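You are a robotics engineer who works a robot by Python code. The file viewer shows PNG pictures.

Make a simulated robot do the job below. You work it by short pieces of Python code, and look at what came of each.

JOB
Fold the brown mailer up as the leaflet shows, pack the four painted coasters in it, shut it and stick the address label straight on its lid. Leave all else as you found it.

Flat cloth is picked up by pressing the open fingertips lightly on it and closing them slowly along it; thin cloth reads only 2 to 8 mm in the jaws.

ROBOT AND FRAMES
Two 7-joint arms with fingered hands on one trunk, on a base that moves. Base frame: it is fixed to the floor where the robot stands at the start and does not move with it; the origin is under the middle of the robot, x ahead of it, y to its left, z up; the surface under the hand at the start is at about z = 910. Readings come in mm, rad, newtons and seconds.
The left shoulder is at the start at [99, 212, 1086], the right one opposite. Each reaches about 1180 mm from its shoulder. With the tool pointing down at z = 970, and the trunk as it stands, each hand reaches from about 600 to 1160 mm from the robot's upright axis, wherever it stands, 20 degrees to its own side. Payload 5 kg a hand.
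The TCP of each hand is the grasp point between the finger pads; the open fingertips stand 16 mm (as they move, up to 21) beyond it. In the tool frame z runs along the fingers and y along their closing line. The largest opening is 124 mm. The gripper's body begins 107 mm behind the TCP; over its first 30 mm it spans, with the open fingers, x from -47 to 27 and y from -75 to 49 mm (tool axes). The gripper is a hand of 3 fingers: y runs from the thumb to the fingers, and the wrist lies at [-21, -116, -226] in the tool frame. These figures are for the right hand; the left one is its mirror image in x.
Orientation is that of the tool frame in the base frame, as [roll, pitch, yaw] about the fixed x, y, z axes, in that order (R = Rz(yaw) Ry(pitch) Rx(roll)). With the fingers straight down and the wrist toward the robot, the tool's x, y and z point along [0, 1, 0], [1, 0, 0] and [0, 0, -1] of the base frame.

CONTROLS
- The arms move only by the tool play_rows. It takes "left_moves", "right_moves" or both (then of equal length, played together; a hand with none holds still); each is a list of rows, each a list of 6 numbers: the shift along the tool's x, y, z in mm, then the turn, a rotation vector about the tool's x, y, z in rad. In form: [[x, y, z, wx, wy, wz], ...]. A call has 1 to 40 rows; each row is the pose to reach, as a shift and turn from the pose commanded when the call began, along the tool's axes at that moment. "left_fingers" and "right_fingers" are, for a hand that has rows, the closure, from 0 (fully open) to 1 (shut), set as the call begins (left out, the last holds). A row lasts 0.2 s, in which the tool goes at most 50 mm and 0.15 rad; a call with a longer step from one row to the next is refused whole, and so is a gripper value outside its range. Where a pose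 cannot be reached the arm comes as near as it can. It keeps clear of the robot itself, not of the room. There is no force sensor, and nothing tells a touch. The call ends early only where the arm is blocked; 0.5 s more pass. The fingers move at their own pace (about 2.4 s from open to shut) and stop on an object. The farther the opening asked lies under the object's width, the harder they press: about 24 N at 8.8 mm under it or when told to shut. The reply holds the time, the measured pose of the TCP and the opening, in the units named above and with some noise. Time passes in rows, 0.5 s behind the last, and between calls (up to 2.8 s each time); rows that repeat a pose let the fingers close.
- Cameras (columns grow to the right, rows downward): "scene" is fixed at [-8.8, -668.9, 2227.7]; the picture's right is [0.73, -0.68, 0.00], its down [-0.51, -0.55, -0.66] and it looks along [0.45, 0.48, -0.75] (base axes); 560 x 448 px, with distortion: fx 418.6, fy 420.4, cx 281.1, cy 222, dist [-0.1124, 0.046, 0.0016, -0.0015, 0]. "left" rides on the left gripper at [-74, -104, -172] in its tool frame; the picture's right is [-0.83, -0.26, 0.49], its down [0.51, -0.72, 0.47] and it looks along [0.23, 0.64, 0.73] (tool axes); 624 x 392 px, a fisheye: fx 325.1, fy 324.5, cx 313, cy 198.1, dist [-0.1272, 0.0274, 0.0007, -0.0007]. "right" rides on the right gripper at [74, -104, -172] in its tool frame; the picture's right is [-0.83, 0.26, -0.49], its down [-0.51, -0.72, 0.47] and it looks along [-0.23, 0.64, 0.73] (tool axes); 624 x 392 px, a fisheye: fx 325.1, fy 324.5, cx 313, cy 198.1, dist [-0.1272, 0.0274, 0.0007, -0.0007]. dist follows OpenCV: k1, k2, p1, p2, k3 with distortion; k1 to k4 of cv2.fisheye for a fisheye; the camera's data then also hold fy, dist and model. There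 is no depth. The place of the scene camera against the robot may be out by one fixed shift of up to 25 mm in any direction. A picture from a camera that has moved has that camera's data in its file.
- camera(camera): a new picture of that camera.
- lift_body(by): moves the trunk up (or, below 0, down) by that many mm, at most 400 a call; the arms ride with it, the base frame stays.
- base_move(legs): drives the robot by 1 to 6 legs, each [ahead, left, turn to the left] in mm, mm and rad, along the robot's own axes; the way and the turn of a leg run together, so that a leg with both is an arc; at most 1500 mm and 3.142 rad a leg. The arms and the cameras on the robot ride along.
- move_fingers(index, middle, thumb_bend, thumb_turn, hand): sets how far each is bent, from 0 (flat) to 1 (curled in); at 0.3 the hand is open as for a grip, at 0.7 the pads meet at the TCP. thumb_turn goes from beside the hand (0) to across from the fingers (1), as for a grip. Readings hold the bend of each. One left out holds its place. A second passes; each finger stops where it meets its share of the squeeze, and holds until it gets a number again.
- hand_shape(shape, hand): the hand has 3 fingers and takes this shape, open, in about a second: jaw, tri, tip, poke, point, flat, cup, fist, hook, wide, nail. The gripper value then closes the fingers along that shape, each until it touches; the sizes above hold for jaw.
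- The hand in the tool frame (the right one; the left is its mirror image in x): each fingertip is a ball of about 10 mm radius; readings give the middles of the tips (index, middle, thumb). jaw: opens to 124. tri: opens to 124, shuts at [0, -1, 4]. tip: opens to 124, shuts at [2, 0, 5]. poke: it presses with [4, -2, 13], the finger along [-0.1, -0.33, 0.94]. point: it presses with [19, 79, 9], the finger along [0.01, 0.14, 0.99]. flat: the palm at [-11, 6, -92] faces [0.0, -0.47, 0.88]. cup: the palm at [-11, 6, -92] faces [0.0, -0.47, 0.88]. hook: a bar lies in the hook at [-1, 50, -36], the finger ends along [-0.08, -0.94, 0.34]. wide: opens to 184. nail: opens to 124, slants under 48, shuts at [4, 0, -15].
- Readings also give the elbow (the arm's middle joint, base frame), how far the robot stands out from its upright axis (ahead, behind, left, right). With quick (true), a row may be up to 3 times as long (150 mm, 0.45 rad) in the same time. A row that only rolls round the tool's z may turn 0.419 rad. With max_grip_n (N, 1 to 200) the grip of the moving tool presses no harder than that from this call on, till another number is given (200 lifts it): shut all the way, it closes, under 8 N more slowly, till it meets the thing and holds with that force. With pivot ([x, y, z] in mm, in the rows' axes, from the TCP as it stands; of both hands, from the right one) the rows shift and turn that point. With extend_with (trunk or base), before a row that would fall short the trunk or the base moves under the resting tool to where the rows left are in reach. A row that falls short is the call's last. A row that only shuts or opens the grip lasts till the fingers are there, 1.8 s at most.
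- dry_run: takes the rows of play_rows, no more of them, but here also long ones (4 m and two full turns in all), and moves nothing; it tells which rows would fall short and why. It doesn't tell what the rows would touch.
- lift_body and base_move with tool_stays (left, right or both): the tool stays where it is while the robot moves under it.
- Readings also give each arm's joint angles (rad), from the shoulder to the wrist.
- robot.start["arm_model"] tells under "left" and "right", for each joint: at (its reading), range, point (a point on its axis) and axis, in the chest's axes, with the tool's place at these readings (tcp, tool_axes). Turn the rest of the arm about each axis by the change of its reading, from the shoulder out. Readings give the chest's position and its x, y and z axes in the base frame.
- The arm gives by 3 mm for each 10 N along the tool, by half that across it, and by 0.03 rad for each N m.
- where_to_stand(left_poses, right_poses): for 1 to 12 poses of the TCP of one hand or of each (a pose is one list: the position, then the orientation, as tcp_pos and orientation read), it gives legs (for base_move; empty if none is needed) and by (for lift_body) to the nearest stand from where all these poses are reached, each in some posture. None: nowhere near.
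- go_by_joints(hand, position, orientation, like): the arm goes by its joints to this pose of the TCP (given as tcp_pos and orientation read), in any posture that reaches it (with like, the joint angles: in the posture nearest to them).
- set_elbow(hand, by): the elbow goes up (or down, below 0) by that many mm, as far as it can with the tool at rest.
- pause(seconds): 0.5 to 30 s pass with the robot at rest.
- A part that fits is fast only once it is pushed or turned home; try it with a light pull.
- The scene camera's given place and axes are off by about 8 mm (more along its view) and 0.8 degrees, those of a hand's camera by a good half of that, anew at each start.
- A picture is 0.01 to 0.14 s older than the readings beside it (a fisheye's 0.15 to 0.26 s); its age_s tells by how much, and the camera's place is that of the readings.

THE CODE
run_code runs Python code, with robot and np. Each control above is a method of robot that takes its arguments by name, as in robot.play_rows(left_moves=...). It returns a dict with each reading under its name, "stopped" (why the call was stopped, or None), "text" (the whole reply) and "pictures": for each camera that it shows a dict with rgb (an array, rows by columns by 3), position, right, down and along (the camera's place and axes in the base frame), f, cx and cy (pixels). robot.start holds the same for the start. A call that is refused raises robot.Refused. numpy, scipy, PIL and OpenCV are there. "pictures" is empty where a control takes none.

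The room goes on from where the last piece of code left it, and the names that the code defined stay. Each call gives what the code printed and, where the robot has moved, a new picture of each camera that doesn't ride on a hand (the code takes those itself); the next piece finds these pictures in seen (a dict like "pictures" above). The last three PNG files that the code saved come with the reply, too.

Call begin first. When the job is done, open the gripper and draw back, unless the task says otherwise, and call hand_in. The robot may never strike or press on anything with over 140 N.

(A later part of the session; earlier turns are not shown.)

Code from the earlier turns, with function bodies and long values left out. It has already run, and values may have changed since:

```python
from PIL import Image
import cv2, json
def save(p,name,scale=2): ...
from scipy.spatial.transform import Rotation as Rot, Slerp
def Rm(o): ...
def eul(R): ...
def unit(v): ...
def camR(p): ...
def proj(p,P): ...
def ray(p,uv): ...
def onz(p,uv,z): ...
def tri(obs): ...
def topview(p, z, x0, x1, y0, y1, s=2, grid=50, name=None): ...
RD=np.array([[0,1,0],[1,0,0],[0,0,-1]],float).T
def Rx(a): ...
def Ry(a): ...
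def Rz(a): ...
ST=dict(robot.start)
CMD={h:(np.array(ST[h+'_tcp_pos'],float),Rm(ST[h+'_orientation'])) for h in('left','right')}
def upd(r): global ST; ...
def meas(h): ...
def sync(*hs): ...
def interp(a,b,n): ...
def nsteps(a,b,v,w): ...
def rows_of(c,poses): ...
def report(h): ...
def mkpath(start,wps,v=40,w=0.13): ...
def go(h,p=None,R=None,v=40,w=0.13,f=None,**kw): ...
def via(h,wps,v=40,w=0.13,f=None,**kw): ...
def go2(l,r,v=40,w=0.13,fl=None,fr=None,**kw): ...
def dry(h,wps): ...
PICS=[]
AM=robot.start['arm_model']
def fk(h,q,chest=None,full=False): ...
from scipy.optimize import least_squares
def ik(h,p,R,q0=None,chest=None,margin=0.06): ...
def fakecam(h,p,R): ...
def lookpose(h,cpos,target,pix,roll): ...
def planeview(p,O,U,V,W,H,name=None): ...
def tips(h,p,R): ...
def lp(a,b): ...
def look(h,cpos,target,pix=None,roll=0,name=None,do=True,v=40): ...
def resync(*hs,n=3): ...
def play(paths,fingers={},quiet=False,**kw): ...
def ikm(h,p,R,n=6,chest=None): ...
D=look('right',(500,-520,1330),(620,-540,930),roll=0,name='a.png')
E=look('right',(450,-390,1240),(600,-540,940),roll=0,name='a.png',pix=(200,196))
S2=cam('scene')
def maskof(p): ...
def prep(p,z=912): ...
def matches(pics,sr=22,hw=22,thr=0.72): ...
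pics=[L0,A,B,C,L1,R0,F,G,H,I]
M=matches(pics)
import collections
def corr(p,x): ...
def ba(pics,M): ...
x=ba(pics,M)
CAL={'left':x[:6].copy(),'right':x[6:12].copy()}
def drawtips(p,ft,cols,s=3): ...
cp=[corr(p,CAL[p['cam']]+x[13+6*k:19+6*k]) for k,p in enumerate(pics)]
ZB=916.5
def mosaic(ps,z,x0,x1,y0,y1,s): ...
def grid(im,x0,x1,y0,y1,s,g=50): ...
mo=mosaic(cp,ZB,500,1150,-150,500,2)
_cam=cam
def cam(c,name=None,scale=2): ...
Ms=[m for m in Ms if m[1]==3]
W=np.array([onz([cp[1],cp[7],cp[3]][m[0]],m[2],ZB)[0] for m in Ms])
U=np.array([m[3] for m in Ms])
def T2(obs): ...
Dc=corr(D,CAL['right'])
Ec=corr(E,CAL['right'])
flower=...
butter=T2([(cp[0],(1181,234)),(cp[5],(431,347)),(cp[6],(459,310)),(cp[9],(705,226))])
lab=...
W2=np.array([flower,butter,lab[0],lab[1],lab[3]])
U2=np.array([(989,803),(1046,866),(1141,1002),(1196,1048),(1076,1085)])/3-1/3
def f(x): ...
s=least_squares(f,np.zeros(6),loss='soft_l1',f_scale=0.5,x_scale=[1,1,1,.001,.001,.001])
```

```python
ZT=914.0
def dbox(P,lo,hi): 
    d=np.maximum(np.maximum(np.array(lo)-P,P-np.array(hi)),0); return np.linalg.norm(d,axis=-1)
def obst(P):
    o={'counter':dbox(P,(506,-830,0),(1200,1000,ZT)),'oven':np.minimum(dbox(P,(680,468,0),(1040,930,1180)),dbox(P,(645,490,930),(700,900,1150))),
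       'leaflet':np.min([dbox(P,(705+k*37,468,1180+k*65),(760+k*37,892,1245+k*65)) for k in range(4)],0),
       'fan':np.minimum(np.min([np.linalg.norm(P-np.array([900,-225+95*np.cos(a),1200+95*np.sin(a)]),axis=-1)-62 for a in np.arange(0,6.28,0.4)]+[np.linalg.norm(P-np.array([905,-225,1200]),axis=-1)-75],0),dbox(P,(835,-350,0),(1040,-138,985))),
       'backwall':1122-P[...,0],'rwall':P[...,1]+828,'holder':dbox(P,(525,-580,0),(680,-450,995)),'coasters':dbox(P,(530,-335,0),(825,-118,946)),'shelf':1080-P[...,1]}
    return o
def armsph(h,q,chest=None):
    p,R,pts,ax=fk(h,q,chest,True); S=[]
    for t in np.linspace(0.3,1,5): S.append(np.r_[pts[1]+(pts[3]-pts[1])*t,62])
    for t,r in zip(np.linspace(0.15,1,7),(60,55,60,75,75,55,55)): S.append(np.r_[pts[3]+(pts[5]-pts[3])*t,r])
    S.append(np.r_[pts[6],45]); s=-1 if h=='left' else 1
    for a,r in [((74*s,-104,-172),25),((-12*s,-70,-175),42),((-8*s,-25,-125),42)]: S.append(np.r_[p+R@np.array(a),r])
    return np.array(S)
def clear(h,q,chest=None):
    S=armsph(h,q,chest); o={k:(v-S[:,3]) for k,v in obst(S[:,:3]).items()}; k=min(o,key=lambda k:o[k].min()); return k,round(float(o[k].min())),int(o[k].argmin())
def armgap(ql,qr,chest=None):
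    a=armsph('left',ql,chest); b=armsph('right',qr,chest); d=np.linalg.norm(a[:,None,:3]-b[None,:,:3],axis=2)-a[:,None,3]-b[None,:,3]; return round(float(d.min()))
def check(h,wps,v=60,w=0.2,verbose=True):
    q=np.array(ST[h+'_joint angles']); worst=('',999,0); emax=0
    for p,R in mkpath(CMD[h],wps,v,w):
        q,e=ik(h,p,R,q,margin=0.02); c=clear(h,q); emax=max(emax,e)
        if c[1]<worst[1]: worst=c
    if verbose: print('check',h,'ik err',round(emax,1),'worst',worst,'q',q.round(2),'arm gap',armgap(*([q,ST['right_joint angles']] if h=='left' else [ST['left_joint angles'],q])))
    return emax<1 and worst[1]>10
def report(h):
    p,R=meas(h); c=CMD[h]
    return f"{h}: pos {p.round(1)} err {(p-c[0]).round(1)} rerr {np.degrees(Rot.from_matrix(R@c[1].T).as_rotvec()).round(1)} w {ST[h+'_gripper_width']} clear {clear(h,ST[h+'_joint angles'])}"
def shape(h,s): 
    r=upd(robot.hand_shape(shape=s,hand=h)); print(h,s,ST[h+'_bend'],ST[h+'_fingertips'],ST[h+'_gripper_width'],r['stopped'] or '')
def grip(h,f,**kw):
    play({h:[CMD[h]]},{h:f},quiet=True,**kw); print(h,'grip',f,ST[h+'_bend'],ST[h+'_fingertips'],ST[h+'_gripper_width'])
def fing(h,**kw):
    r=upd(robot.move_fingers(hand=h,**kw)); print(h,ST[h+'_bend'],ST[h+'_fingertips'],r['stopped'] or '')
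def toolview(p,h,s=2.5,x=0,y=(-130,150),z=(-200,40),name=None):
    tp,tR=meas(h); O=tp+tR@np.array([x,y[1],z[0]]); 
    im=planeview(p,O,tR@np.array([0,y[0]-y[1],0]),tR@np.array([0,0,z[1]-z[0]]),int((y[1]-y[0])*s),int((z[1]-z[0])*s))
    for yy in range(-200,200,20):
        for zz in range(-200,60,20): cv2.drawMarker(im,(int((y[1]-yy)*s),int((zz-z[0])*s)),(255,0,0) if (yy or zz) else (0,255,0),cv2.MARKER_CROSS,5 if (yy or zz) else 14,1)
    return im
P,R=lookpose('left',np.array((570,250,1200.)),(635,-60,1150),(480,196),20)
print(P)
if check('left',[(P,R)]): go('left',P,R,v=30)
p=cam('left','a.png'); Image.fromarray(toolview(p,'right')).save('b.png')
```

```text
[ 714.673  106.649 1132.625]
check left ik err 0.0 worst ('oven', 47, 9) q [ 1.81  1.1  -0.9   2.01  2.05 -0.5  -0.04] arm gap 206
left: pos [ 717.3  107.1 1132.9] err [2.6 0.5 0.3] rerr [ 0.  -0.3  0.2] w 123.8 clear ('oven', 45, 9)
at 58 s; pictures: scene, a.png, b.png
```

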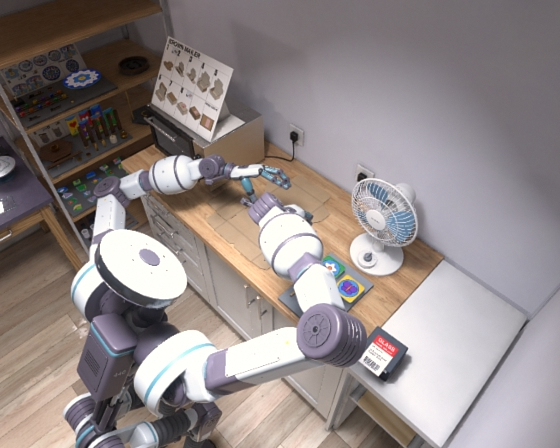

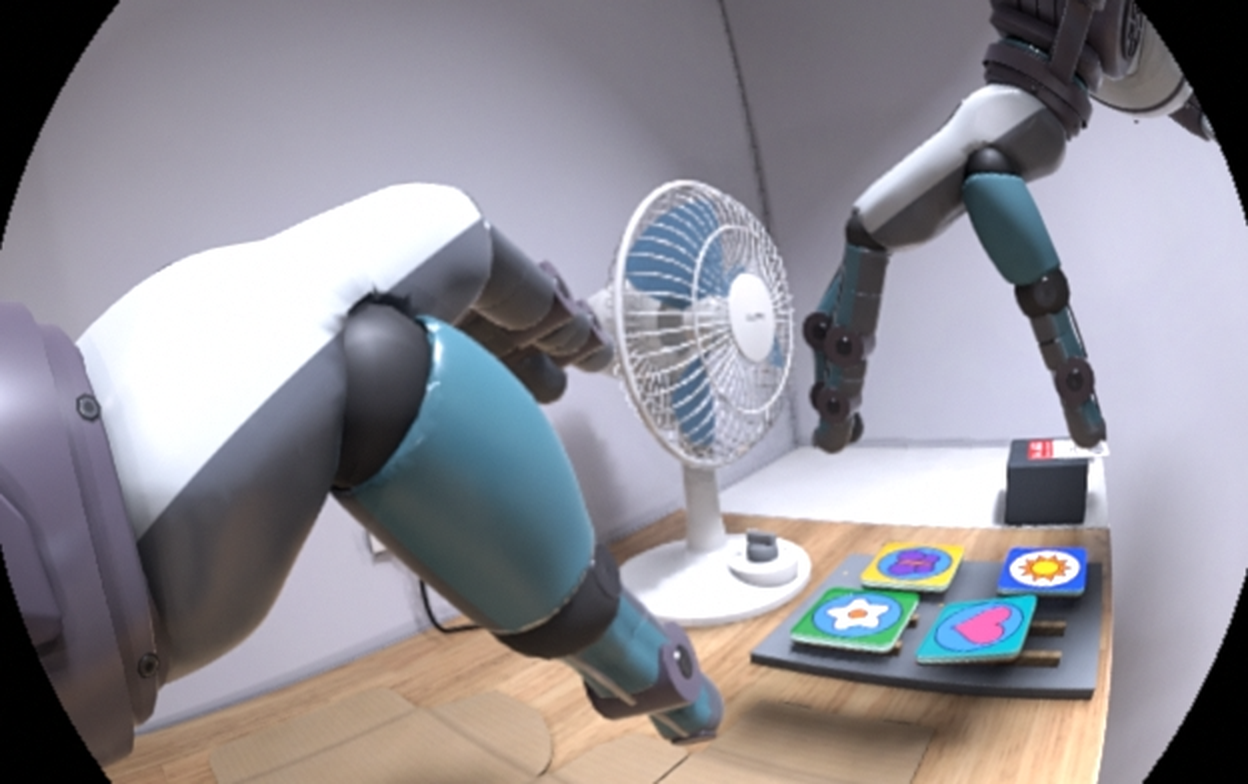

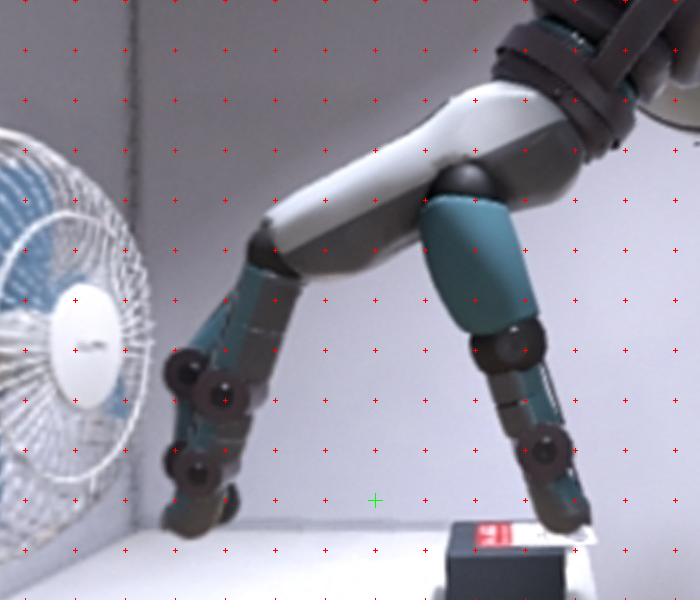

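```python
ims=[]
def snap(t):
    upd(robot.pause(seconds=0.5)); im=toolview(cam('left'),'right',s=2,y=(-110,150),z=(-150,30)); cv2.putText(im,t,(5,20),0,0.7,(255,255,0),2); ims.append(im)
grip('right',1.0); snap('jaw shut')
shape('right','nail'); snap('nail open')
grip('right',0.62); snap('nail .62')
grip('right',0.8); snap('nail .8')
grip('right',1); snap('nail shut')
shape('right','poke'); snap('poke')
shape('right','point'); snap('point')
shape('right','flat'); snap('flat')
shape('right','hook'); snap('hook')
Image.fromarray(np.vstack([np.hstack(ims[i:i+3]) for i in (0,3,6)])).save('a.png')
```

```text
right grip 1.0 [0.7, 0.71, 0.7, 1.0] [[7.8, 5.7, 5.7], [-16.2, 4.0, 3.8], [-0.4, -7.8, 2.4]] 0.0
right nail [0.32, 0.92, 0.34, 0.98] [[1.2, 67.2, 5.1], [-12.6, -6.1, -53.5], [-1.5, -68.0, 3.0]] 114.3 
right grip 0.62 [0.64, 0.93, 0.44, 1.0] [[1.9, 34.2, -13.6], [-13.7, -3.6, -57.1], [3.7, -34.1, -15.7]] 48.9
right grip 0.8 [0.72, 0.93, 0.5, 1.0] [[4.9, 21.6, -15.0], [-13.7, -3.6, -57.1], [2.8, -23.9, -17.3]] 26.9
right grip 1 [0.75, 0.93, 0.54, 1.0] [[6.1, 7.2, -14.4], [-13.7, -3.6, -57.1], [3.5, -10.9, -15.8]] 0.3
right poke [0.67, 0.9, 1.0, 0.92] [[2.7, 7.8, 6.2], [-13.6, -3.7, -51.9], [15.1, -1.6, -43.8]] 0.3 
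right point [0.25, 0.98, 0.95, 0.61] [[19.2, 82.4, -2.5], [-14.5, -9.6, -67.6], [24.0, 39.7, -32.8]] 0.3 
right flat [0.03, 0.02, 0.33, 0.12] [[16.2, 115.3, -24.2], [-14.7, 128.6, -19.7], [52.3, 69.0, -57.9]] 119.2 
right hook [0.54, 0.49, 0.76, 0.11] [[11.7, 45.8, -17.3], [-15.1, 50.0, -10.7], [59.7, 61.9, -53.5]] 40.0
at 79 s; pictures: scene, a.png
```

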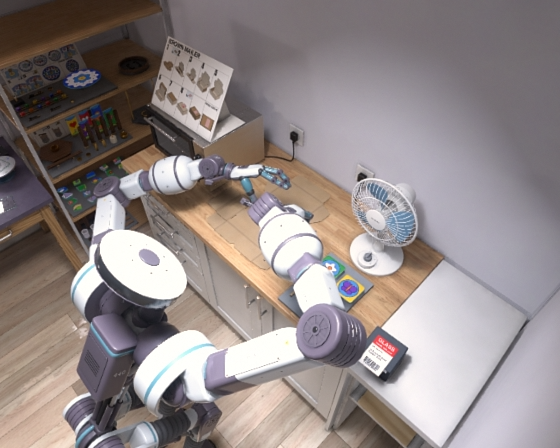

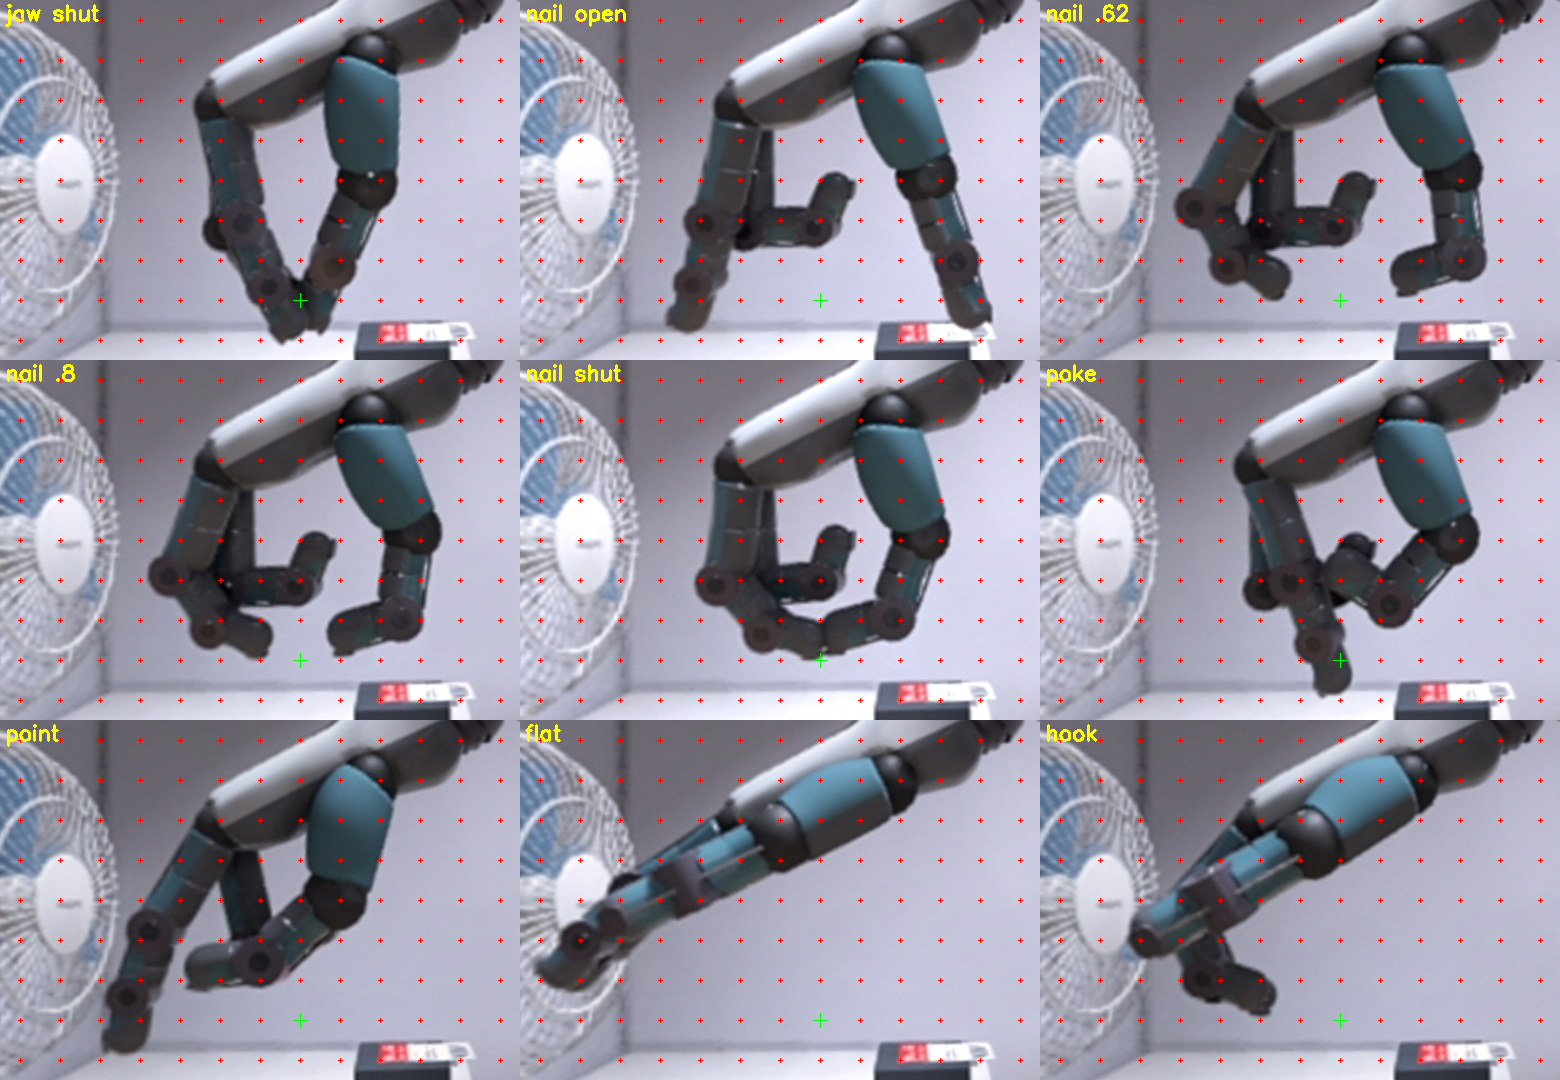

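```python
shape('right','jaw')
def Rh(yaw=0,pitch=0,roll=0): return Rz(yaw)@Ry(-pitch)@Rx(roll)@RD
wp=[((680,180,1130),Rh(-40,10)),((620,240,1120),Rh(-20,5))]
if check('left',wp): via('left',wp,v=30)
tests={'left':[((620,240,930),Rh(-60)),((700,240,930),Rh(-45)),((500,200,930),Rh(0)),((520,380,930),Rh(0,30)),((620,300,970),Rh(-90)),((800,260,1000),Rh(-40,20)),((500,200,900),Rh(0,70))],
 'right':[((620,120,930),Rh(60)),((700,130,930),Rh(45)),((500,150,930),Rh(0)),((520,-20,930),Rh(0,30)),((620,65,970),Rh(90)),((930,180,930),Rh(0)),((850,60,930),Rh(90)),((620,180,960),Rh(90)),((740,-170,945),Rh(0)),((600,-280,945),Rh(0))]}
c0=(np.array(ST['chest position']),np.array(ST['chest axes']).T)
for dx,dy in [(0,0),(-120,0),(-120,110),(-200,110),(-120,180)]:
    ch=(c0[0]+[dx,dy,0],c0[1]); print(dx,dy)
    for h in tests:
        o=[]
        for p,R in tests[h]:
            q,e=ikm(h,np.array(p,float),R,chest=ch,n=4); rg=np.array(AM[h]['range']); o.append((round(e),round(float(np.min([q-rg[:,0],rg[:,1]-q])),1),clear(h,q,ch)[:2]))
        print('  ',h,' '.join(f"{a}/{b}/{c[0][:4]}{c[1]}" for a,b,c in o))
```

```text
right jaw [0.31, 0.33, 0.32, 0.89] [[9.0, 71.0, 3.2], [-15.3, 68.1, 4.4], [10.8, -66.4, 4.3]] 113.8 
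check left ik err 0.0 worst ('oven', 61, 9) q [ 2.37  1.21 -1.16  2.21  1.51 -1.42  0.69] arm gap 154
left: pos [ 621.   236.2 1116.7] err [ 1.  -3.8 -3.3] rerr [-0.3  0.2  0.2] w 123.8 clear ('oven', 183, 9)
0 0
   left 0/0.4/oven86 0/0.5/oven47 66/0.1/coun112 77/0.1/coun71 0/0.6/oven12 0/0.7/oven4 82/0.1/coun59
   right 0/0.2/coun-62 0/0.4/coas-60 0/0.1/coun102 91/0.1/coun74 0/0.1/coun-60 0/0.4/coas38 0/0.3/coas-62 0/0.1/coun-60 0/0.2/coas82 0/0.1/coas82
-120 0
   left 0/0.7/oven97 0/0.8/oven65 0/0.1/coun102 0/0.1/coun90 0/0.5/oven12 0/0.9/oven18 20/0.1/coun78
   right 0/0.1/coas58 0/0.2/coas25 0/0.1/coas62 6/0.1/coun87 0/0.2/coun9 0/0.1/coun99 0/0.4/fan-32 0/0.2/coun7 0/0.1/coas82 0/0.4/coas82
-120 110
   left 0/0.7/oven77 0/0.8/oven43 0/0.2/coun102 35/0.1/coun77 0/0.6/oven12 0/0.9/oven0 8/0.1/coun85
   right 0/0.1/coun8 0/0.1/coas37 0/0.1/coun67 39/0.1/coun76 0/0.2/coas27 0/0.4/coas84 0/0.4/fan-32 0/0.2/coun9 0/0.3/coas82 0/0.5/coas82
-200 110
   left 0/0.8/oven92 0/0.9/oven60 0/0.4/coun102 0/0.2/coun90 0/0.6/oven12 0/0.9/oven15 0/0.2/coun90
   right 0/0.1/coun39 0/0.2/coun33 0/0.1/coun102 0/0.1/coun90 0/0.2/coas61 26/0.1/coun96 42/0.1/fan-3 0/0.3/coas65 0/0.1/coas82 0/0.5/coas82
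-120 180
   left 0/0.7/oven64 0/0.8/oven30 0/0.2/coun102 44/0.1/coun75 0/0.6/oven8 0/0.9/oven-10 0/0.1/coun90
   right 0/0.1/coun12 0/0.1/coun99 0/0.1/coun102 44/0.1/coun75 0/0.2/coas42 0/0.4/coas70 0/0.3/fan-32 0/0.2/coun17 0/0.4/coas82 0/0.5/coas82
at 82 s; pictures: scene
```

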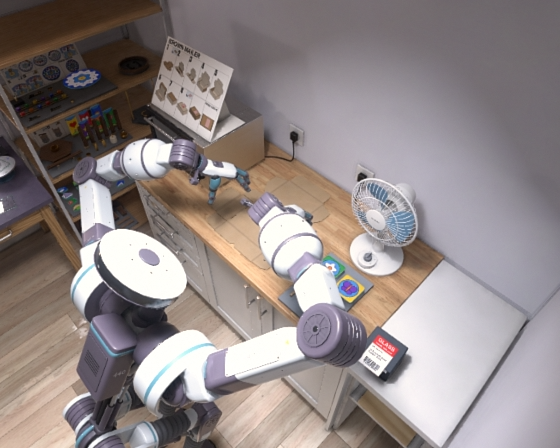

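```python
r=upd(robot.base_move(legs=[[-190,90,0]])); print(r['stopped'],ST['robot x, y, heading'],ST['chest position'])
resync(); print(report('left'),report('right'))
def ikopt(h,p,R,q0=None,chest=None):
    rg=np.array(AM[h]['range']); mid=rg.mean(1); half=(rg[:,1]-rg[:,0])/2
    q0=np.clip(np.array(ST[h+'_joint angles'] if q0 is None else q0,float),rg[:,0]+.02,rg[:,1]-.02)
    def f(q):
        a,b=fk(h,q,chest); return np.r_[(a-p),Rot.from_matrix(b@R.T).as_rotvec()*300,((q-mid)/half)**3*1.5]
    s=least_squares(f,q0,bounds=(rg[:,0]+.01,rg[:,1]-.01),max_nfev=150); return s.x,float(np.linalg.norm(s.fun[:6]))
for h in tests:
    for p,R in tests[h]:
        q,e=ikopt(h,np.array(p,float),R,q0=np.array([2.0,1.0,-.7,1.8,1.3,-1.4,1.0])*(1 if h=='left' else np.array([1,1,-1,1,-1,-1,-1]))); print(h,p,round(e),q.round(2),fk(h,q,full=True)[2][3].round(),clear(h,q))
print(ST['right_joint angles'],ST['right_elbow'])
```

```text
None [-194.2, 90.0, 0.0] [-114.8, 89.7, 1109.6]
left [0.17  0.082 0.094]
right [0.17  0.082 0.094]
left: pos [ 426.1  328.2 1118.8] err [ 0.2 -0.1 -0.1] rerr [-0. -0.  0.] w 123.8 clear ('oven', 259, 15) right: pos [ 445.5   32.2 1120.3] err [ 0.2 -0.1 -0.1] rerr [-0.  0. -0.] w 119.0 clear ('counter', 299, 15)
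left (620, 240, 930) 0 [ 1.96  0.79 -1.11  1.63  1.59 -1.25 -0.28] [ 253.  621. 1030.] ('oven', 94, 9)
left (700, 240, 930) 0 [ 1.99  0.69 -1.12  1.46  1.42 -1.23 -0.09] [ 285.  582. 1033.] ('oven', 63, 9)
left (500, 200, 930) 0 [ 2.2   0.85 -1.44  2.17  1.03 -1.51  1.31] [ 243.  638. 1104.] ('counter', 102, 15)
left (520, 380, 930) 0 [ 1.5   1.28 -0.88  2.36  0.41 -1.12  1.19] [  42.  752. 1009.] ('counter', 90, 15)
left (620, 300, 970) 0 [ 2.07  0.77 -1.16  1.38  1.95 -1.5  -0.94] [ 266.  613. 1068.] ('oven', 12, 11)
left (800, 260, 1000) 0 [ 1.88  0.6  -0.81  1.29  1.34 -1.05 -0.23] [297. 553. 994.] ('oven', 18, 11)
left (500, 200, 900) 0 [ 0.73  0.5  -0.55  2.35 -0.93 -0.82  1.12] [-22. 513. 673.] ('counter', 90, 15)
right (620, 120, 930) 28 [ 2.34  0.58 -1.65  1.68 -1.57  0.91 -2.99] [ 318. -355. 1155.] ('counter', 97, 15)
right (700, 130, 930) 0 [ 2.2   0.46 -1.47  1.4  -1.69  1.05 -2.96] [ 347. -302. 1106.] ('counter', 99, 15)
right (500, 150, 930) 0 [ 2.38  0.48 -1.65  2.03 -2.06  1.5  -1.56] [ 336. -311. 1177.] ('counter', 102, 15)
right (520, -20, 930) 0 [ 2.14  0.91 -1.59  2.37 -2.81  1.47 -1.59] [ 225. -477. 1078.] ('counter', 90, 15)
right (620, 65, 970) 164 [ 2.96  0.44 -2.51  1.94 -1.6   0.1  -2.99] [ 242. -306. 1382.] ('counter', 87, 15)
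right (930, 180, 930) 26 [ 2.24 -0.22 -1.46  0.16 -1.94  0.99 -2.69] [ 361.   19. 1124.] ('counter', 96, 15)
right (850, 60, 930) 77 [ 2.3   0.03 -2.56  0.19 -2.85 -1.4  -1.59] [ 382. -117. 1118.] ('fan', -26, 11)
right (620, 180, 960) 144 [ 2.66  0.44 -2.06  1.81 -1.57  0.5  -2.99] [ 309. -294. 1286.] ('counter', 101, 15)
right (740, -170, 945) 0 [ 2.24  0.8  -1.49  1.48 -1.97  1.19 -2.4 ] [ 261. -440. 1117.] ('coasters', 82, 15)
right (600, -280, 945) 0 [ 2.12  1.17 -1.32  1.85 -1.96  1.25 -2.43] [ 125. -547. 1090.] ('coasters', 82, 15)
[0.0, 2.484, 1.079, 2.126, -1.518, 1.19, -1.749] [148.1, -389.6, 1411.2]
at 86 s; pictures: scene
```

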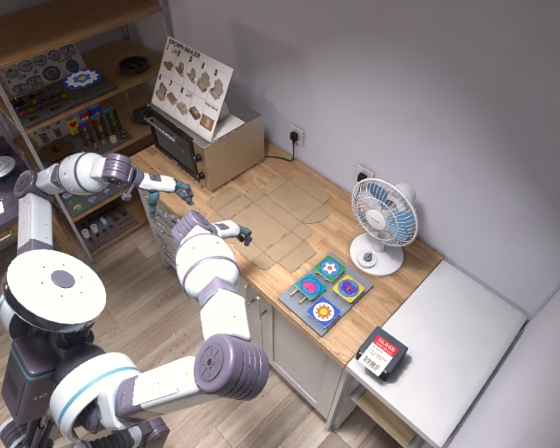

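```python
QN=np.array([2.0,1.0,-.9,1.8,1.3,-1.4,0.7])
for p,R in tests['right']:
    q,e=ikopt('right',np.array(p,float),R,q0=QN); print(p,round(e),q.round(2),fk('right',q,full=True)[2][3].round(),clear('right',q))
P=np.array([480,-130,1150.]); R=Rh(0,20); q,e=ikopt('right',P,R,q0=QN); print(q,e)
go('right',(440,-120,1200),Rh(0,20))
q0=np.array(ST['right_joint angles'])
for t in np.linspace(0,1,9):
    qq=q0+(q-q0)*t; print(fk('right',qq)[0].round(),clear('right',qq),armgap(ST['left_joint angles'],qq))
```

```text
(620, 120, 930) 0 [ 2.01  0.53 -1.18  1.6   1.43 -1.22 -0.03] [ 328. -334. 1033.] ('coasters', 92, 8)
(700, 130, 930) 0 [ 2.04  0.42 -1.19  1.4   1.28 -1.21  0.15] [ 350. -287. 1040.] ('coasters', 87, 8)
(500, 150, 930) 0 [ 2.31  0.48 -1.57  2.03  1.05 -1.56  1.55] [ 340. -312. 1151.] ('counter', 102, 15)
(520, -20, 930) 0 [ 1.84  0.88 -1.26  2.37  0.28 -1.53  1.35] [ 217. -468.  992.] ('counter', 90, 15)
(620, 65, 970) 0 [ 2.07  0.53 -1.16  1.41  1.83 -1.41 -0.71] [ 330. -336. 1060.] ('coasters', 118, 8)
(930, 180, 930) 26 [ 2.23 -0.22 -1.28  0.16  1.03 -1.    0.45] [ 361.   19. 1123.] ('counter', 96, 15)
(850, 60, 930) 38 [ 2.22  0.   -1.11  0.16  1.75 -1.48 -1.41] [ 380.  -90. 1126.] ('fan', -7, 11)
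(620, 180, 960) 0 [ 2.07  0.35 -1.18  1.34  1.75 -1.35 -0.62] [ 362. -255. 1057.] ('coasters', 113, 7)
(740, -170, 945) 0 [ 2.06  0.77 -1.21  1.48  1.05 -1.32  0.67] [ 268. -431. 1062.] ('coasters', 82, 15)
(600, -280, 945) 0 [ 1.97  1.14 -1.13  1.85  1.14 -1.31  0.68] [ 130. -543. 1061.] ('coasters', 82, 15)
[ 2.288  1.082 -1.079  2.275  1.065 -1.57   1.093] 0.0076227012661902755
right: pos [ 443.8 -122.  1199. ] err [ 3.8 -2.  -1. ] rerr [ 0.2 -0.1  0.4] w 119.0 clear ('rwall', 244, 4)
[ 443. -121. 1198.] ('rwall', 244, 4) 299
[ 403.  -85. 1231.] ('rwall', 212, 4) 385
[ 379.  -81. 1331.] ('rwall', 187, 4) 436
[ 379. -148. 1435.] ('rwall', 171, 4) 475
[ 411. -252. 1473.] ('rwall', 166, 4) 511
[ 471. -315. 1425.] ('rwall', 170, 4) 527
[ 525. -291. 1329.] ('rwall', 184, 4) 487
[ 532. -207. 1229.] ('rwall', 206, 4) 389
[ 480. -130. 1149.] ('rwall', 237, 4) 306
at 88 s; pictures: scene
```

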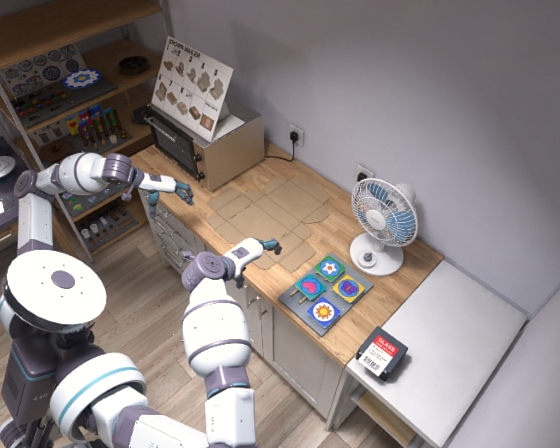

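```python
try:
    r=upd(robot.go_by_joints(hand='right',position=[480,-130,1180],orientation=list(map(float,eul(R))),like=list(map(float,q)))); print(r['stopped'],ST['right_joint angles'],ST['right_elbow'])
except robot.Refused as e: print('refused',e)
resync(); print(report('right'))
```

```text
refused it found no way there; nothing moved
left [0.047 0.17  0.047]
right [0.047 0.216 0.   ]
right: pos [ 443.8 -121.6 1198.7] err [0.  0.2 0. ] rerr [-0.  0.  0.] w 119.0 clear ('rwall', 245, 4)
at 89 s; pictures: scene
```

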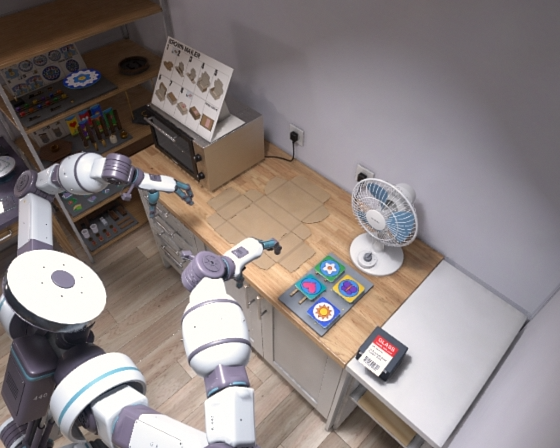

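```python
def goq(h,qq):
    P,R=fk(h,qq)
    try:
        r=upd(robot.go_by_joints(hand=h,position=list(map(float,P)),orientation=list(map(float,eul(R))),like=list(map(float,qq)))); sync(h); print(r['stopped'],ST[h+'_joint angles'],ST[h+'_tcp_pos'],clear(h,ST[h+'_joint angles'])); return not r['stopped']
    except robot.Refused as e: print('refused',e); return False
q0=np.array(ST['right_joint angles'])
for t in (0.25,0.55,0.78,1):
    qq=q0+(q-q0)*t; print('aim',qq.round(2))
    if not goq('right',qq): break
```

```text
aim [ 0.72  1.84  0.48  2.28 -1.09  0.5  -1.14]
None [0.876, 1.965, 0.258, 2.283, -0.855, 0.382, -1.337] [379.6, -80.2, 1330.9] ('rwall', 206, 4)
aim [ 1.35  1.54 -0.14  2.28 -0.23 -0.33 -0.25]
None [0.991, 2.234, -0.187, 2.281, -0.981, -0.829, 0.929] [430.9, -285.6, 1462.3] ('rwall', 263, 4)
aim [ 1.83  1.3  -0.62  2.28  0.43 -0.96  0.44]
None [0.661, 2.042, 0.244, 2.281, 0.11, -0.768, 1.299] [531.9, -273.7, 1306.4] ('rwall', 220, 4)
aim [ 2.29  1.08 -1.08  2.28  1.06 -1.57  1.09]
None [2.32, 1.101, -1.143, 2.281, 1.065, -1.539, 1.11] [478.5, -132.3, 1152.5] ('rwall', 234, 4)
at 105 s; pictures: scene
```

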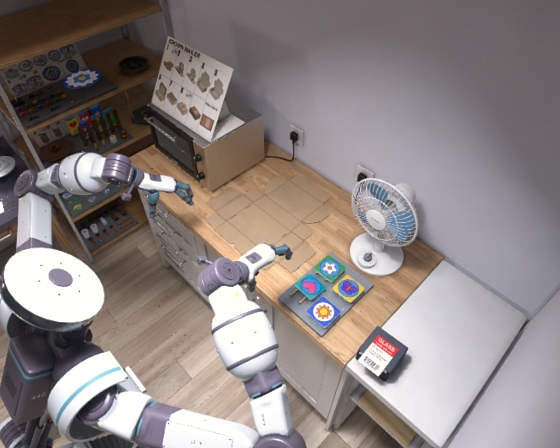

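```python
resync()
wp=[((600,260,1060),Rh(-45)),((715,220,975),Rh(-55))]
if check('left',wp): via('left',wp,f=0.55,v=30)
p=cam('left'); topview(p,ZB,500,1000,-150,450,s=2,name='a.png')
for z in (945,938,934,932,930,928,926):
    go('left',(715,220,z),v=10,quiet=True); a,b=meas('left'); print(z,(a-CMD['left'][0]).round(1),tips('left',a,b)[:,2].round(1),ST['left_fingertips'])
```

```text
left [0. 0. 0.]
right [0. 0. 0.]
check left ik err 0.0 worst ('oven', 53, 9) q [ 2.13  0.63 -1.26  1.32  1.65 -1.21 -0.32] arm gap 388
left: pos [714.  217.7 978.4] err [-1.  -2.3  3.4] rerr [-0.3  0.1 -0. ] w 56.1 clear ('oven', 55, 9)
945 [ 1.7 -0.8  0.7] [940.7 941.7 943.2] [[-7.1, 37.1, 5.2], [14.8, 36.6, 4.2], [-0.4, -39.6, 2.3]]
938 [ 0.5 -0.2 -0.1] [932.9 933.9 935.4] [[-7.1, 37.1, 5.2], [14.8, 36.6, 4.2], [-0.4, -39.6, 2.3]]
934 [-0.7 -0.8 -1.8] [927.2 928.2 929.7] [[-7.1, 37.1, 5.2], [14.8, 36.6, 4.2], [-0.4, -39.6, 2.3]]
932 [ 0.2 -0.7  0.7] [927.7 928.7 930.2] [[-7.1, 37.1, 5.2], [14.8, 36.6, 4.2], [-0.4, -39.6, 2.3]]
930 [ 2.3 -0.7 -0.7] [924.3 925.3 926.8] [[-7.1, 37.1, 5.2], [14.8, 36.6, 4.2], [-0.4, -39.6, 2.3]]
928 [0.1 1.2 1.1] [924.1 925.1 926.6] [[-7.1, 37.1, 5.2], [14.8, 36.6, 4.2], [-0.4, -39.6, 2.3]]
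926 [0.6 0.4 3.5] [924.5 925.5 927. ] [[-7.1, 37.1, 5.2], [14.8, 36.6, 4.2], [-0.4, -39.6, 2.3]]
at 114 s; pictures: scene, a.png
```

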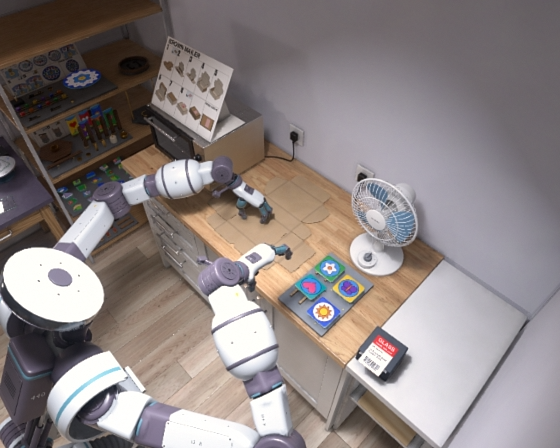

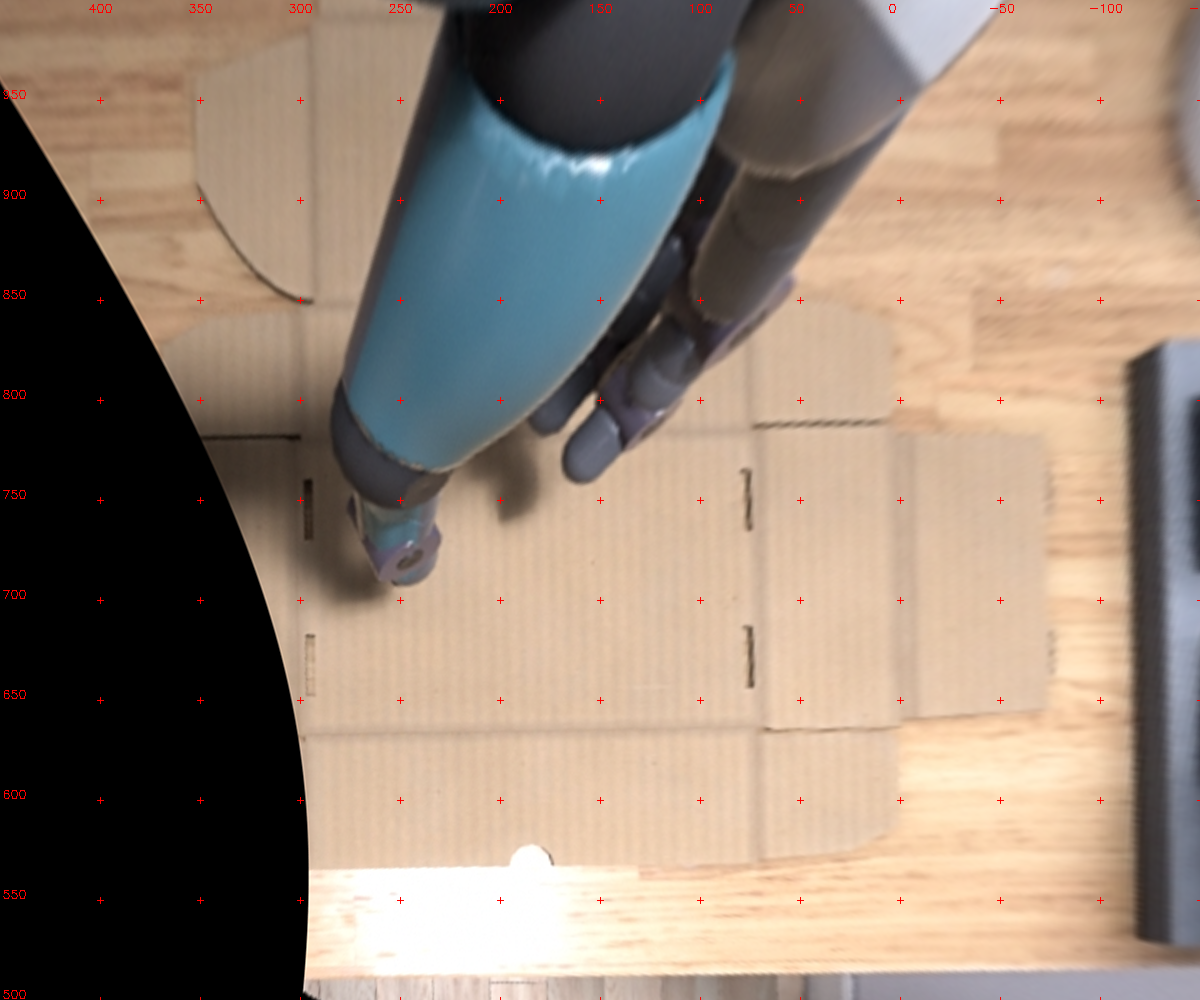

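```python
for z in (924,922):
    go('left',(715,220,z),v=10,quiet=True); a,b=meas('left'); print(z,(a-CMD['left'][0]).round(1),tips('left',a,b)[:,2].round(1),ST['left_fingertips'],np.degrees(Rot.from_matrix(b@CMD['left'][1].T).as_rotvec()).round(1))
p=cam('left','a.png')
```

```text
924 [0.4 0.4 5.5] [924.4 925.4 927.1] [[-7.1, 37.1, 5.2], [14.8, 36.6, 4.2], [-0.4, -39.6, 2.3]] [-0.2 -0.1  0.1]
922 [ 0.3 -0.1  7.7] [924.4 925.4 925.8] [[-7.1, 37.1, 5.2], [14.8, 36.6, 4.2], [0.5, -39.4, 4.0]] [0.2 0.1 0. ]
at 115 s; pictures: scene, a.png
```

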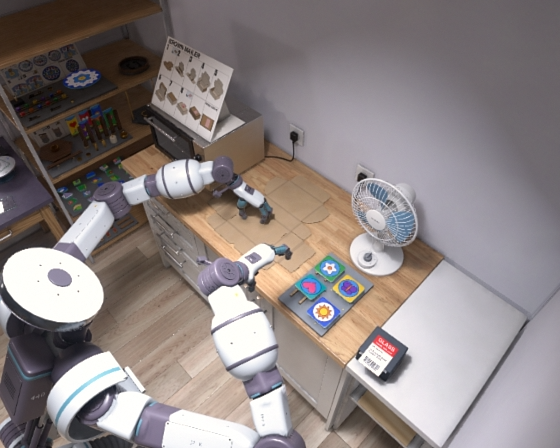

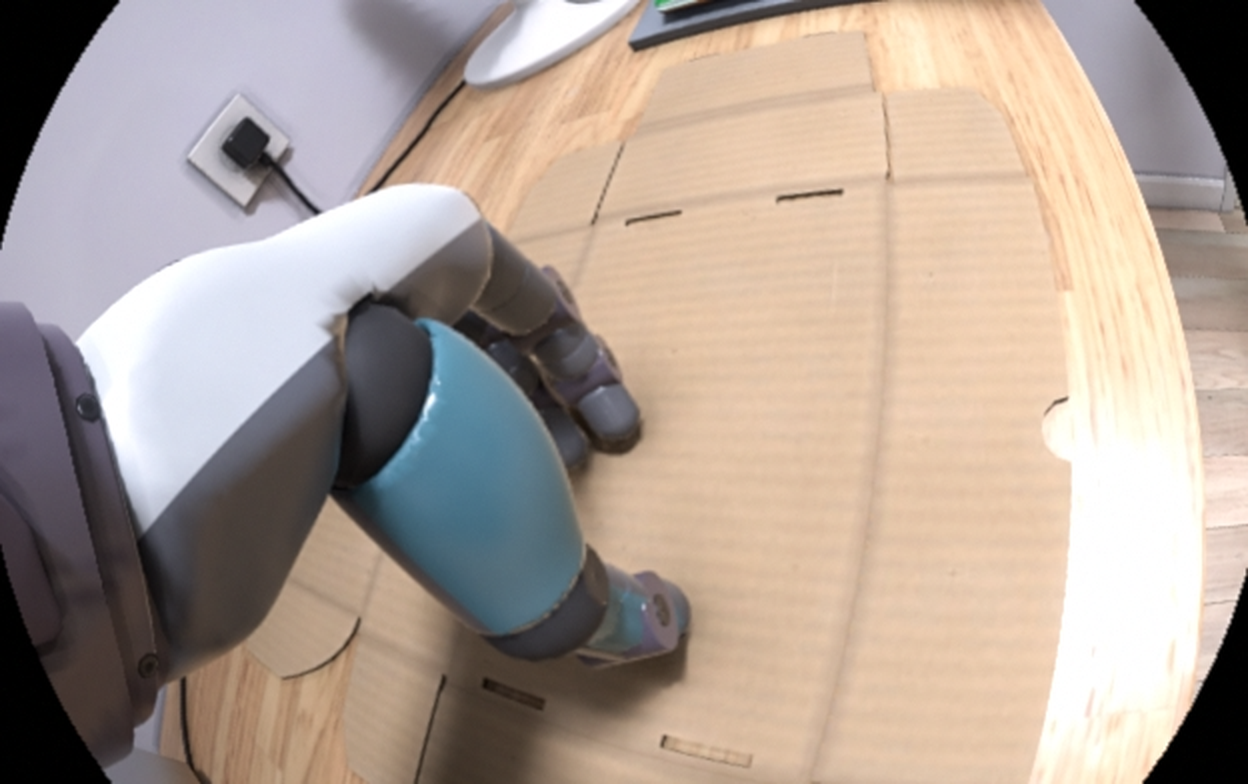

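```python
go('left',(715,220,924),v=10,quiet=True)
import inspect
def ba2(pics,M,z0):
    n=len(pics); grp=collections.defaultdict(list)
    for m in M: grp[m[0],m[1]].append(m)
    grp={k:(np.array([m[2] for m in v]),np.array([m[3] for m in v])) for k,v in grp.items()}
    def f(x):
        q=[corr(p,(x[:6] if p['cam']=='left' else x[6:12])+x[12+6*k:18+6*k]) for k,p in enumerate(pics)]
        r=[]
        for (i,j),(a,b) in grp.items():
            d=(onz(q[i],a,z0)-onz(q[j],b,z0))[:,:2].ravel(); r.append(np.sign(d)*np.sqrt(2*np.log1p(d*d/2)))
        r.append(x[:12]/np.tile([4,4,4,.008,.008,.008],2)); r.append(x[12:]/np.tile([1.2,1.2,1.2,.002,.002,.002],n))
        return np.concatenate(r)
    s=least_squares(f,np.zeros(12+6*n),x_scale=np.tile([1,1,1,.003,.003,.003],n+2),max_nfev=30); return s.x
x2=ba2(pics,M,912.5); print(x2[:6],x2[6:12]); CAL['left']=x2[:6]; CAL['right']=x2[6:12]; ZB=913.0; ZT=910.0
shape('right','nail'); grip('right',0.62); fing('right',index=1.0,middle=1.0)
wp=[((520,20,1060),Rh(10,5)),((575,115,950),Rh(0,0))]
if check('right',wp): via('right',wp,v=30)
p=cam('left','a.png'); p=cam('right','b.png')
```

```text
[ 1.581 10.703  1.882  0.004 -0.007  0.005] [ 4.636  0.681  0.605 -0.011  0.    -0.   ]
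right nail [0.31, 0.92, 0.34, 0.98] [[1.5, 68.3, 3.7], [-13.4, -4.0, -54.5], [0.5, -72.0, 2.6]] 113.7 
right grip 0.62 [0.64, 0.93, 0.44, 1.0] [[2.7, 33.6, -15.1], [-13.2, -4.8, -57.7], [2.5, -34.7, -17.8]] 47.8
right [0.82, 1.0, 0.44, 1.0] [[9.7, -0.6, -31.6], [-14.2, -9.3, -69.9], [2.5, -34.7, -17.8]] 
check right ik err 0.0 worst ('counter', 123, 15) q [ 2.15  0.51 -1.39  1.87  0.96 -1.58  1.31] arm gap 96
right: pos [575.8 116.9 949.3] err [ 0.8  1.9 -0.7] rerr [0.2 0.  0.2] w 45.3 clear ('counter', 123, 15)
at 123 s; pictures: scene, a.png, b.png
```

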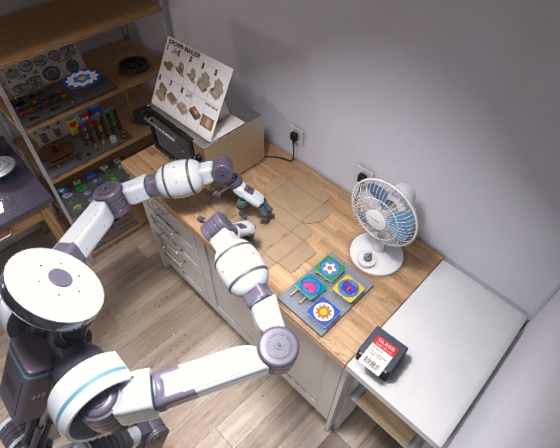

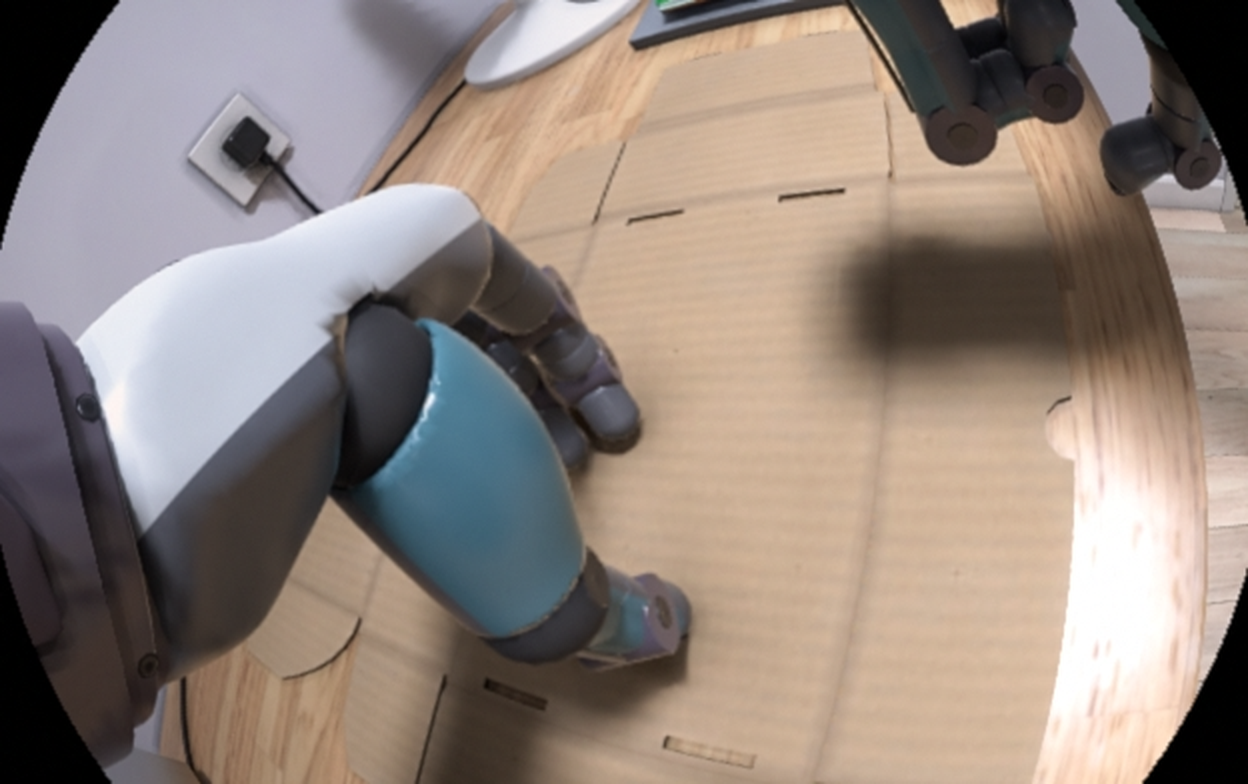

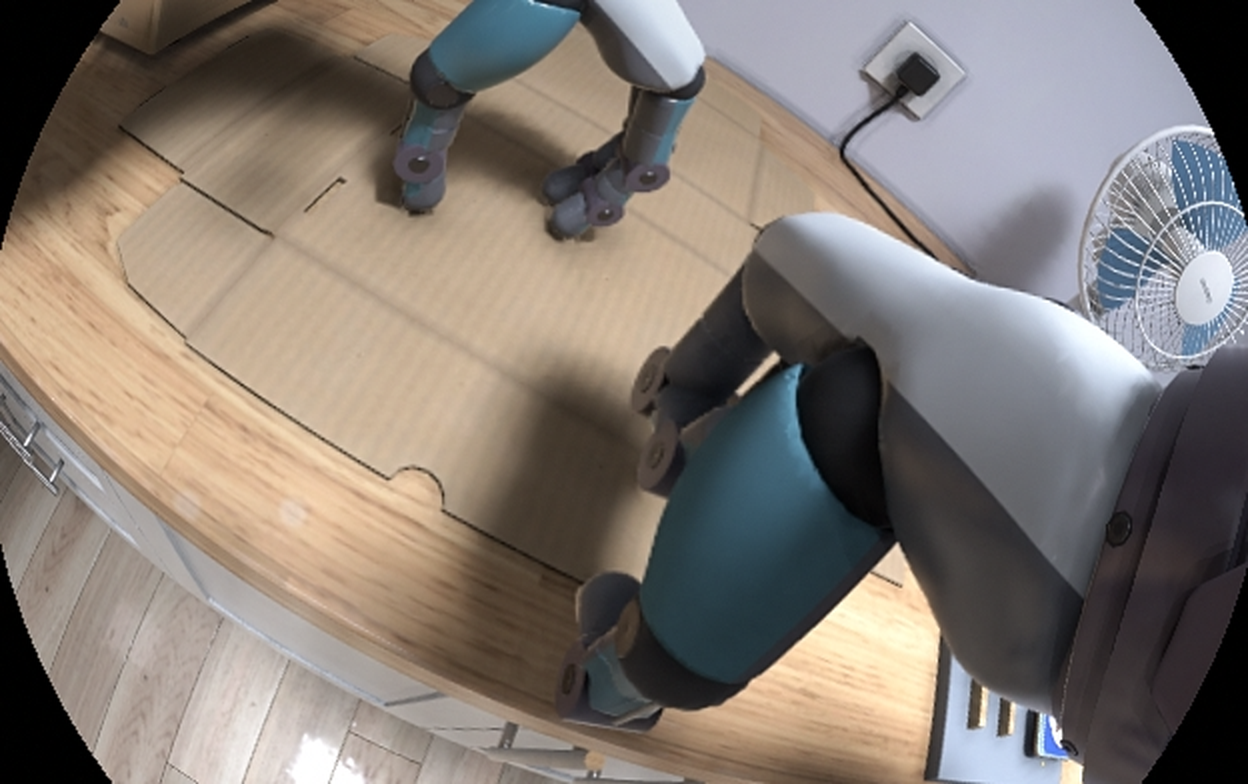

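```python
def stat(h):
    a,b=meas(h); return f"cmd {CMD[h][0].round(1)} err {(a-CMD[h][0]).round(1)} tips {tips(h,a,b).round(1).tolist()} ft {ST[h+'_fingertips']} rerr {np.degrees(Rot.from_matrix(b@CMD[h][1].T).as_rotvec()).round(1)}"
def zoom(p,P,half=60,s=6):
    uv=proj(p,P)[0]; M=np.array([[s,0,(half-uv[0])*s],[0,s,(half-uv[1])*s]],float)
    return cv2.warpAffine(p['rgb'],M,(2*half*s,2*half*s),flags=cv2.INTER_CUBIC)
def virt(p,target,fov=30,W=600,H=None,up=(0,0,1)):
    # a level pinhole view from the same camera place
    H=H or W; t=unit(np.array(target,float)-p['position']); r=unit(np.cross(t,up)); d=np.cross(t,r); f=W/2/np.tan(np.radians(fov/2))
    q=dict(position=p['position'],right=r,down=d,along=t,f=f,fy=f,cx=W/2,cy=H/2,dist=np.zeros(5),model='radial',cam='virt')
    a,b=np.meshgrid(np.arange(W)-W/2,np.arange(H)-H/2); P=p['position']+100*(t+a.reshape(-1,1)/f*r+b.reshape(-1,1)/f*d)
    uv=proj(p,P).reshape(H,W,2).astype(np.float32); q['rgb']=cv2.remap(p['rgb'],uv[...,0],uv[...,1],cv2.INTER_CUBIC); return q
def both(target,fov=35,name='a.png',W=620,cams=('left','right')):
    ps=[cam(c) for c in cams]; vs=[virt(p,target,fov if p['cam']!='scene' else 22,W) for p in ps]; Image.fromarray(np.hstack([v['rgb'] for v in vs])).save(name); return vs
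Rs=Rh(1,-5)
for z in (920,912,909,907,905,903):
    go('right',(584,120,z),Rs,v=10,quiet=True); print(stat('right'))
vs=both((562,120,915),25)
```

```text
cmd [584. 120. 920.] err [-0.1  2.2  0.2] tips [[582.7, 130.0, 991.5], [580.9, 107.8, 990.6], [550.8, 123.9, 940.9]] ft [[8.0, -7.0, -70.9], [-14.2, -9.3, -69.9], [2.5, -34.7, -17.8]] rerr [ 0.1 -0.2  0.3]
cmd [584. 120. 912.] err [0.5 1.8 0.7] tips [[583.3, 129.8, 983.9], [581.5, 107.5, 983.1], [551.4, 123.6, 933.4]] ft [[8.0, -7.0, -70.9], [-14.2, -9.3, -69.9], [2.5, -34.7, -17.8]] rerr [ 0.  -0.2  0.3]
cmd [584. 120. 909.] err [ 0.5  0.8 -0.3] tips [[583.3, 128.6, 980.0], [581.5, 106.4, 979.1], [551.4, 122.5, 929.4]] ft [[8.0, -7.0, -70.9], [-14.2, -9.3, -69.9], [2.5, -34.7, -17.8]] rerr [ 0.1 -0.2  0.3]
cmd [584. 120. 907.] err [0.7 2.4 1.3] tips [[583.5, 130.2, 979.6], [581.7, 108.0, 978.7], [551.6, 124.1, 929.0]] ft [[8.0, -7.0, -70.9], [-14.2, -9.3, -69.9], [2.5, -34.7, -17.8]] rerr [ 0.1 -0.2  0.3]
cmd [584. 120. 905.] err [0.3 2.7 1.4] tips [[583.1, 130.5, 977.7], [581.2, 108.3, 976.8], [551.2, 124.4, 927.0]] ft [[8.0, -7.0, -70.9], [-14.2, -9.3, -69.9], [2.5, -34.7, -17.8]] rerr [ 0.1 -0.2  0.3]
cmd [584. 120. 903.] err [ 0.1  1.8 -1. ] tips [[582.9, 129.6, 973.3], [581.0, 107.4, 972.4], [551.0, 123.5, 922.6]] ft [[8.0, -7.0, -70.9], [-14.2, -9.3, -69.9], [2.5, -34.7, -17.8]] rerr [ 0.1 -0.2  0.3]
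at 128 s; pictures: scene, a.png
```

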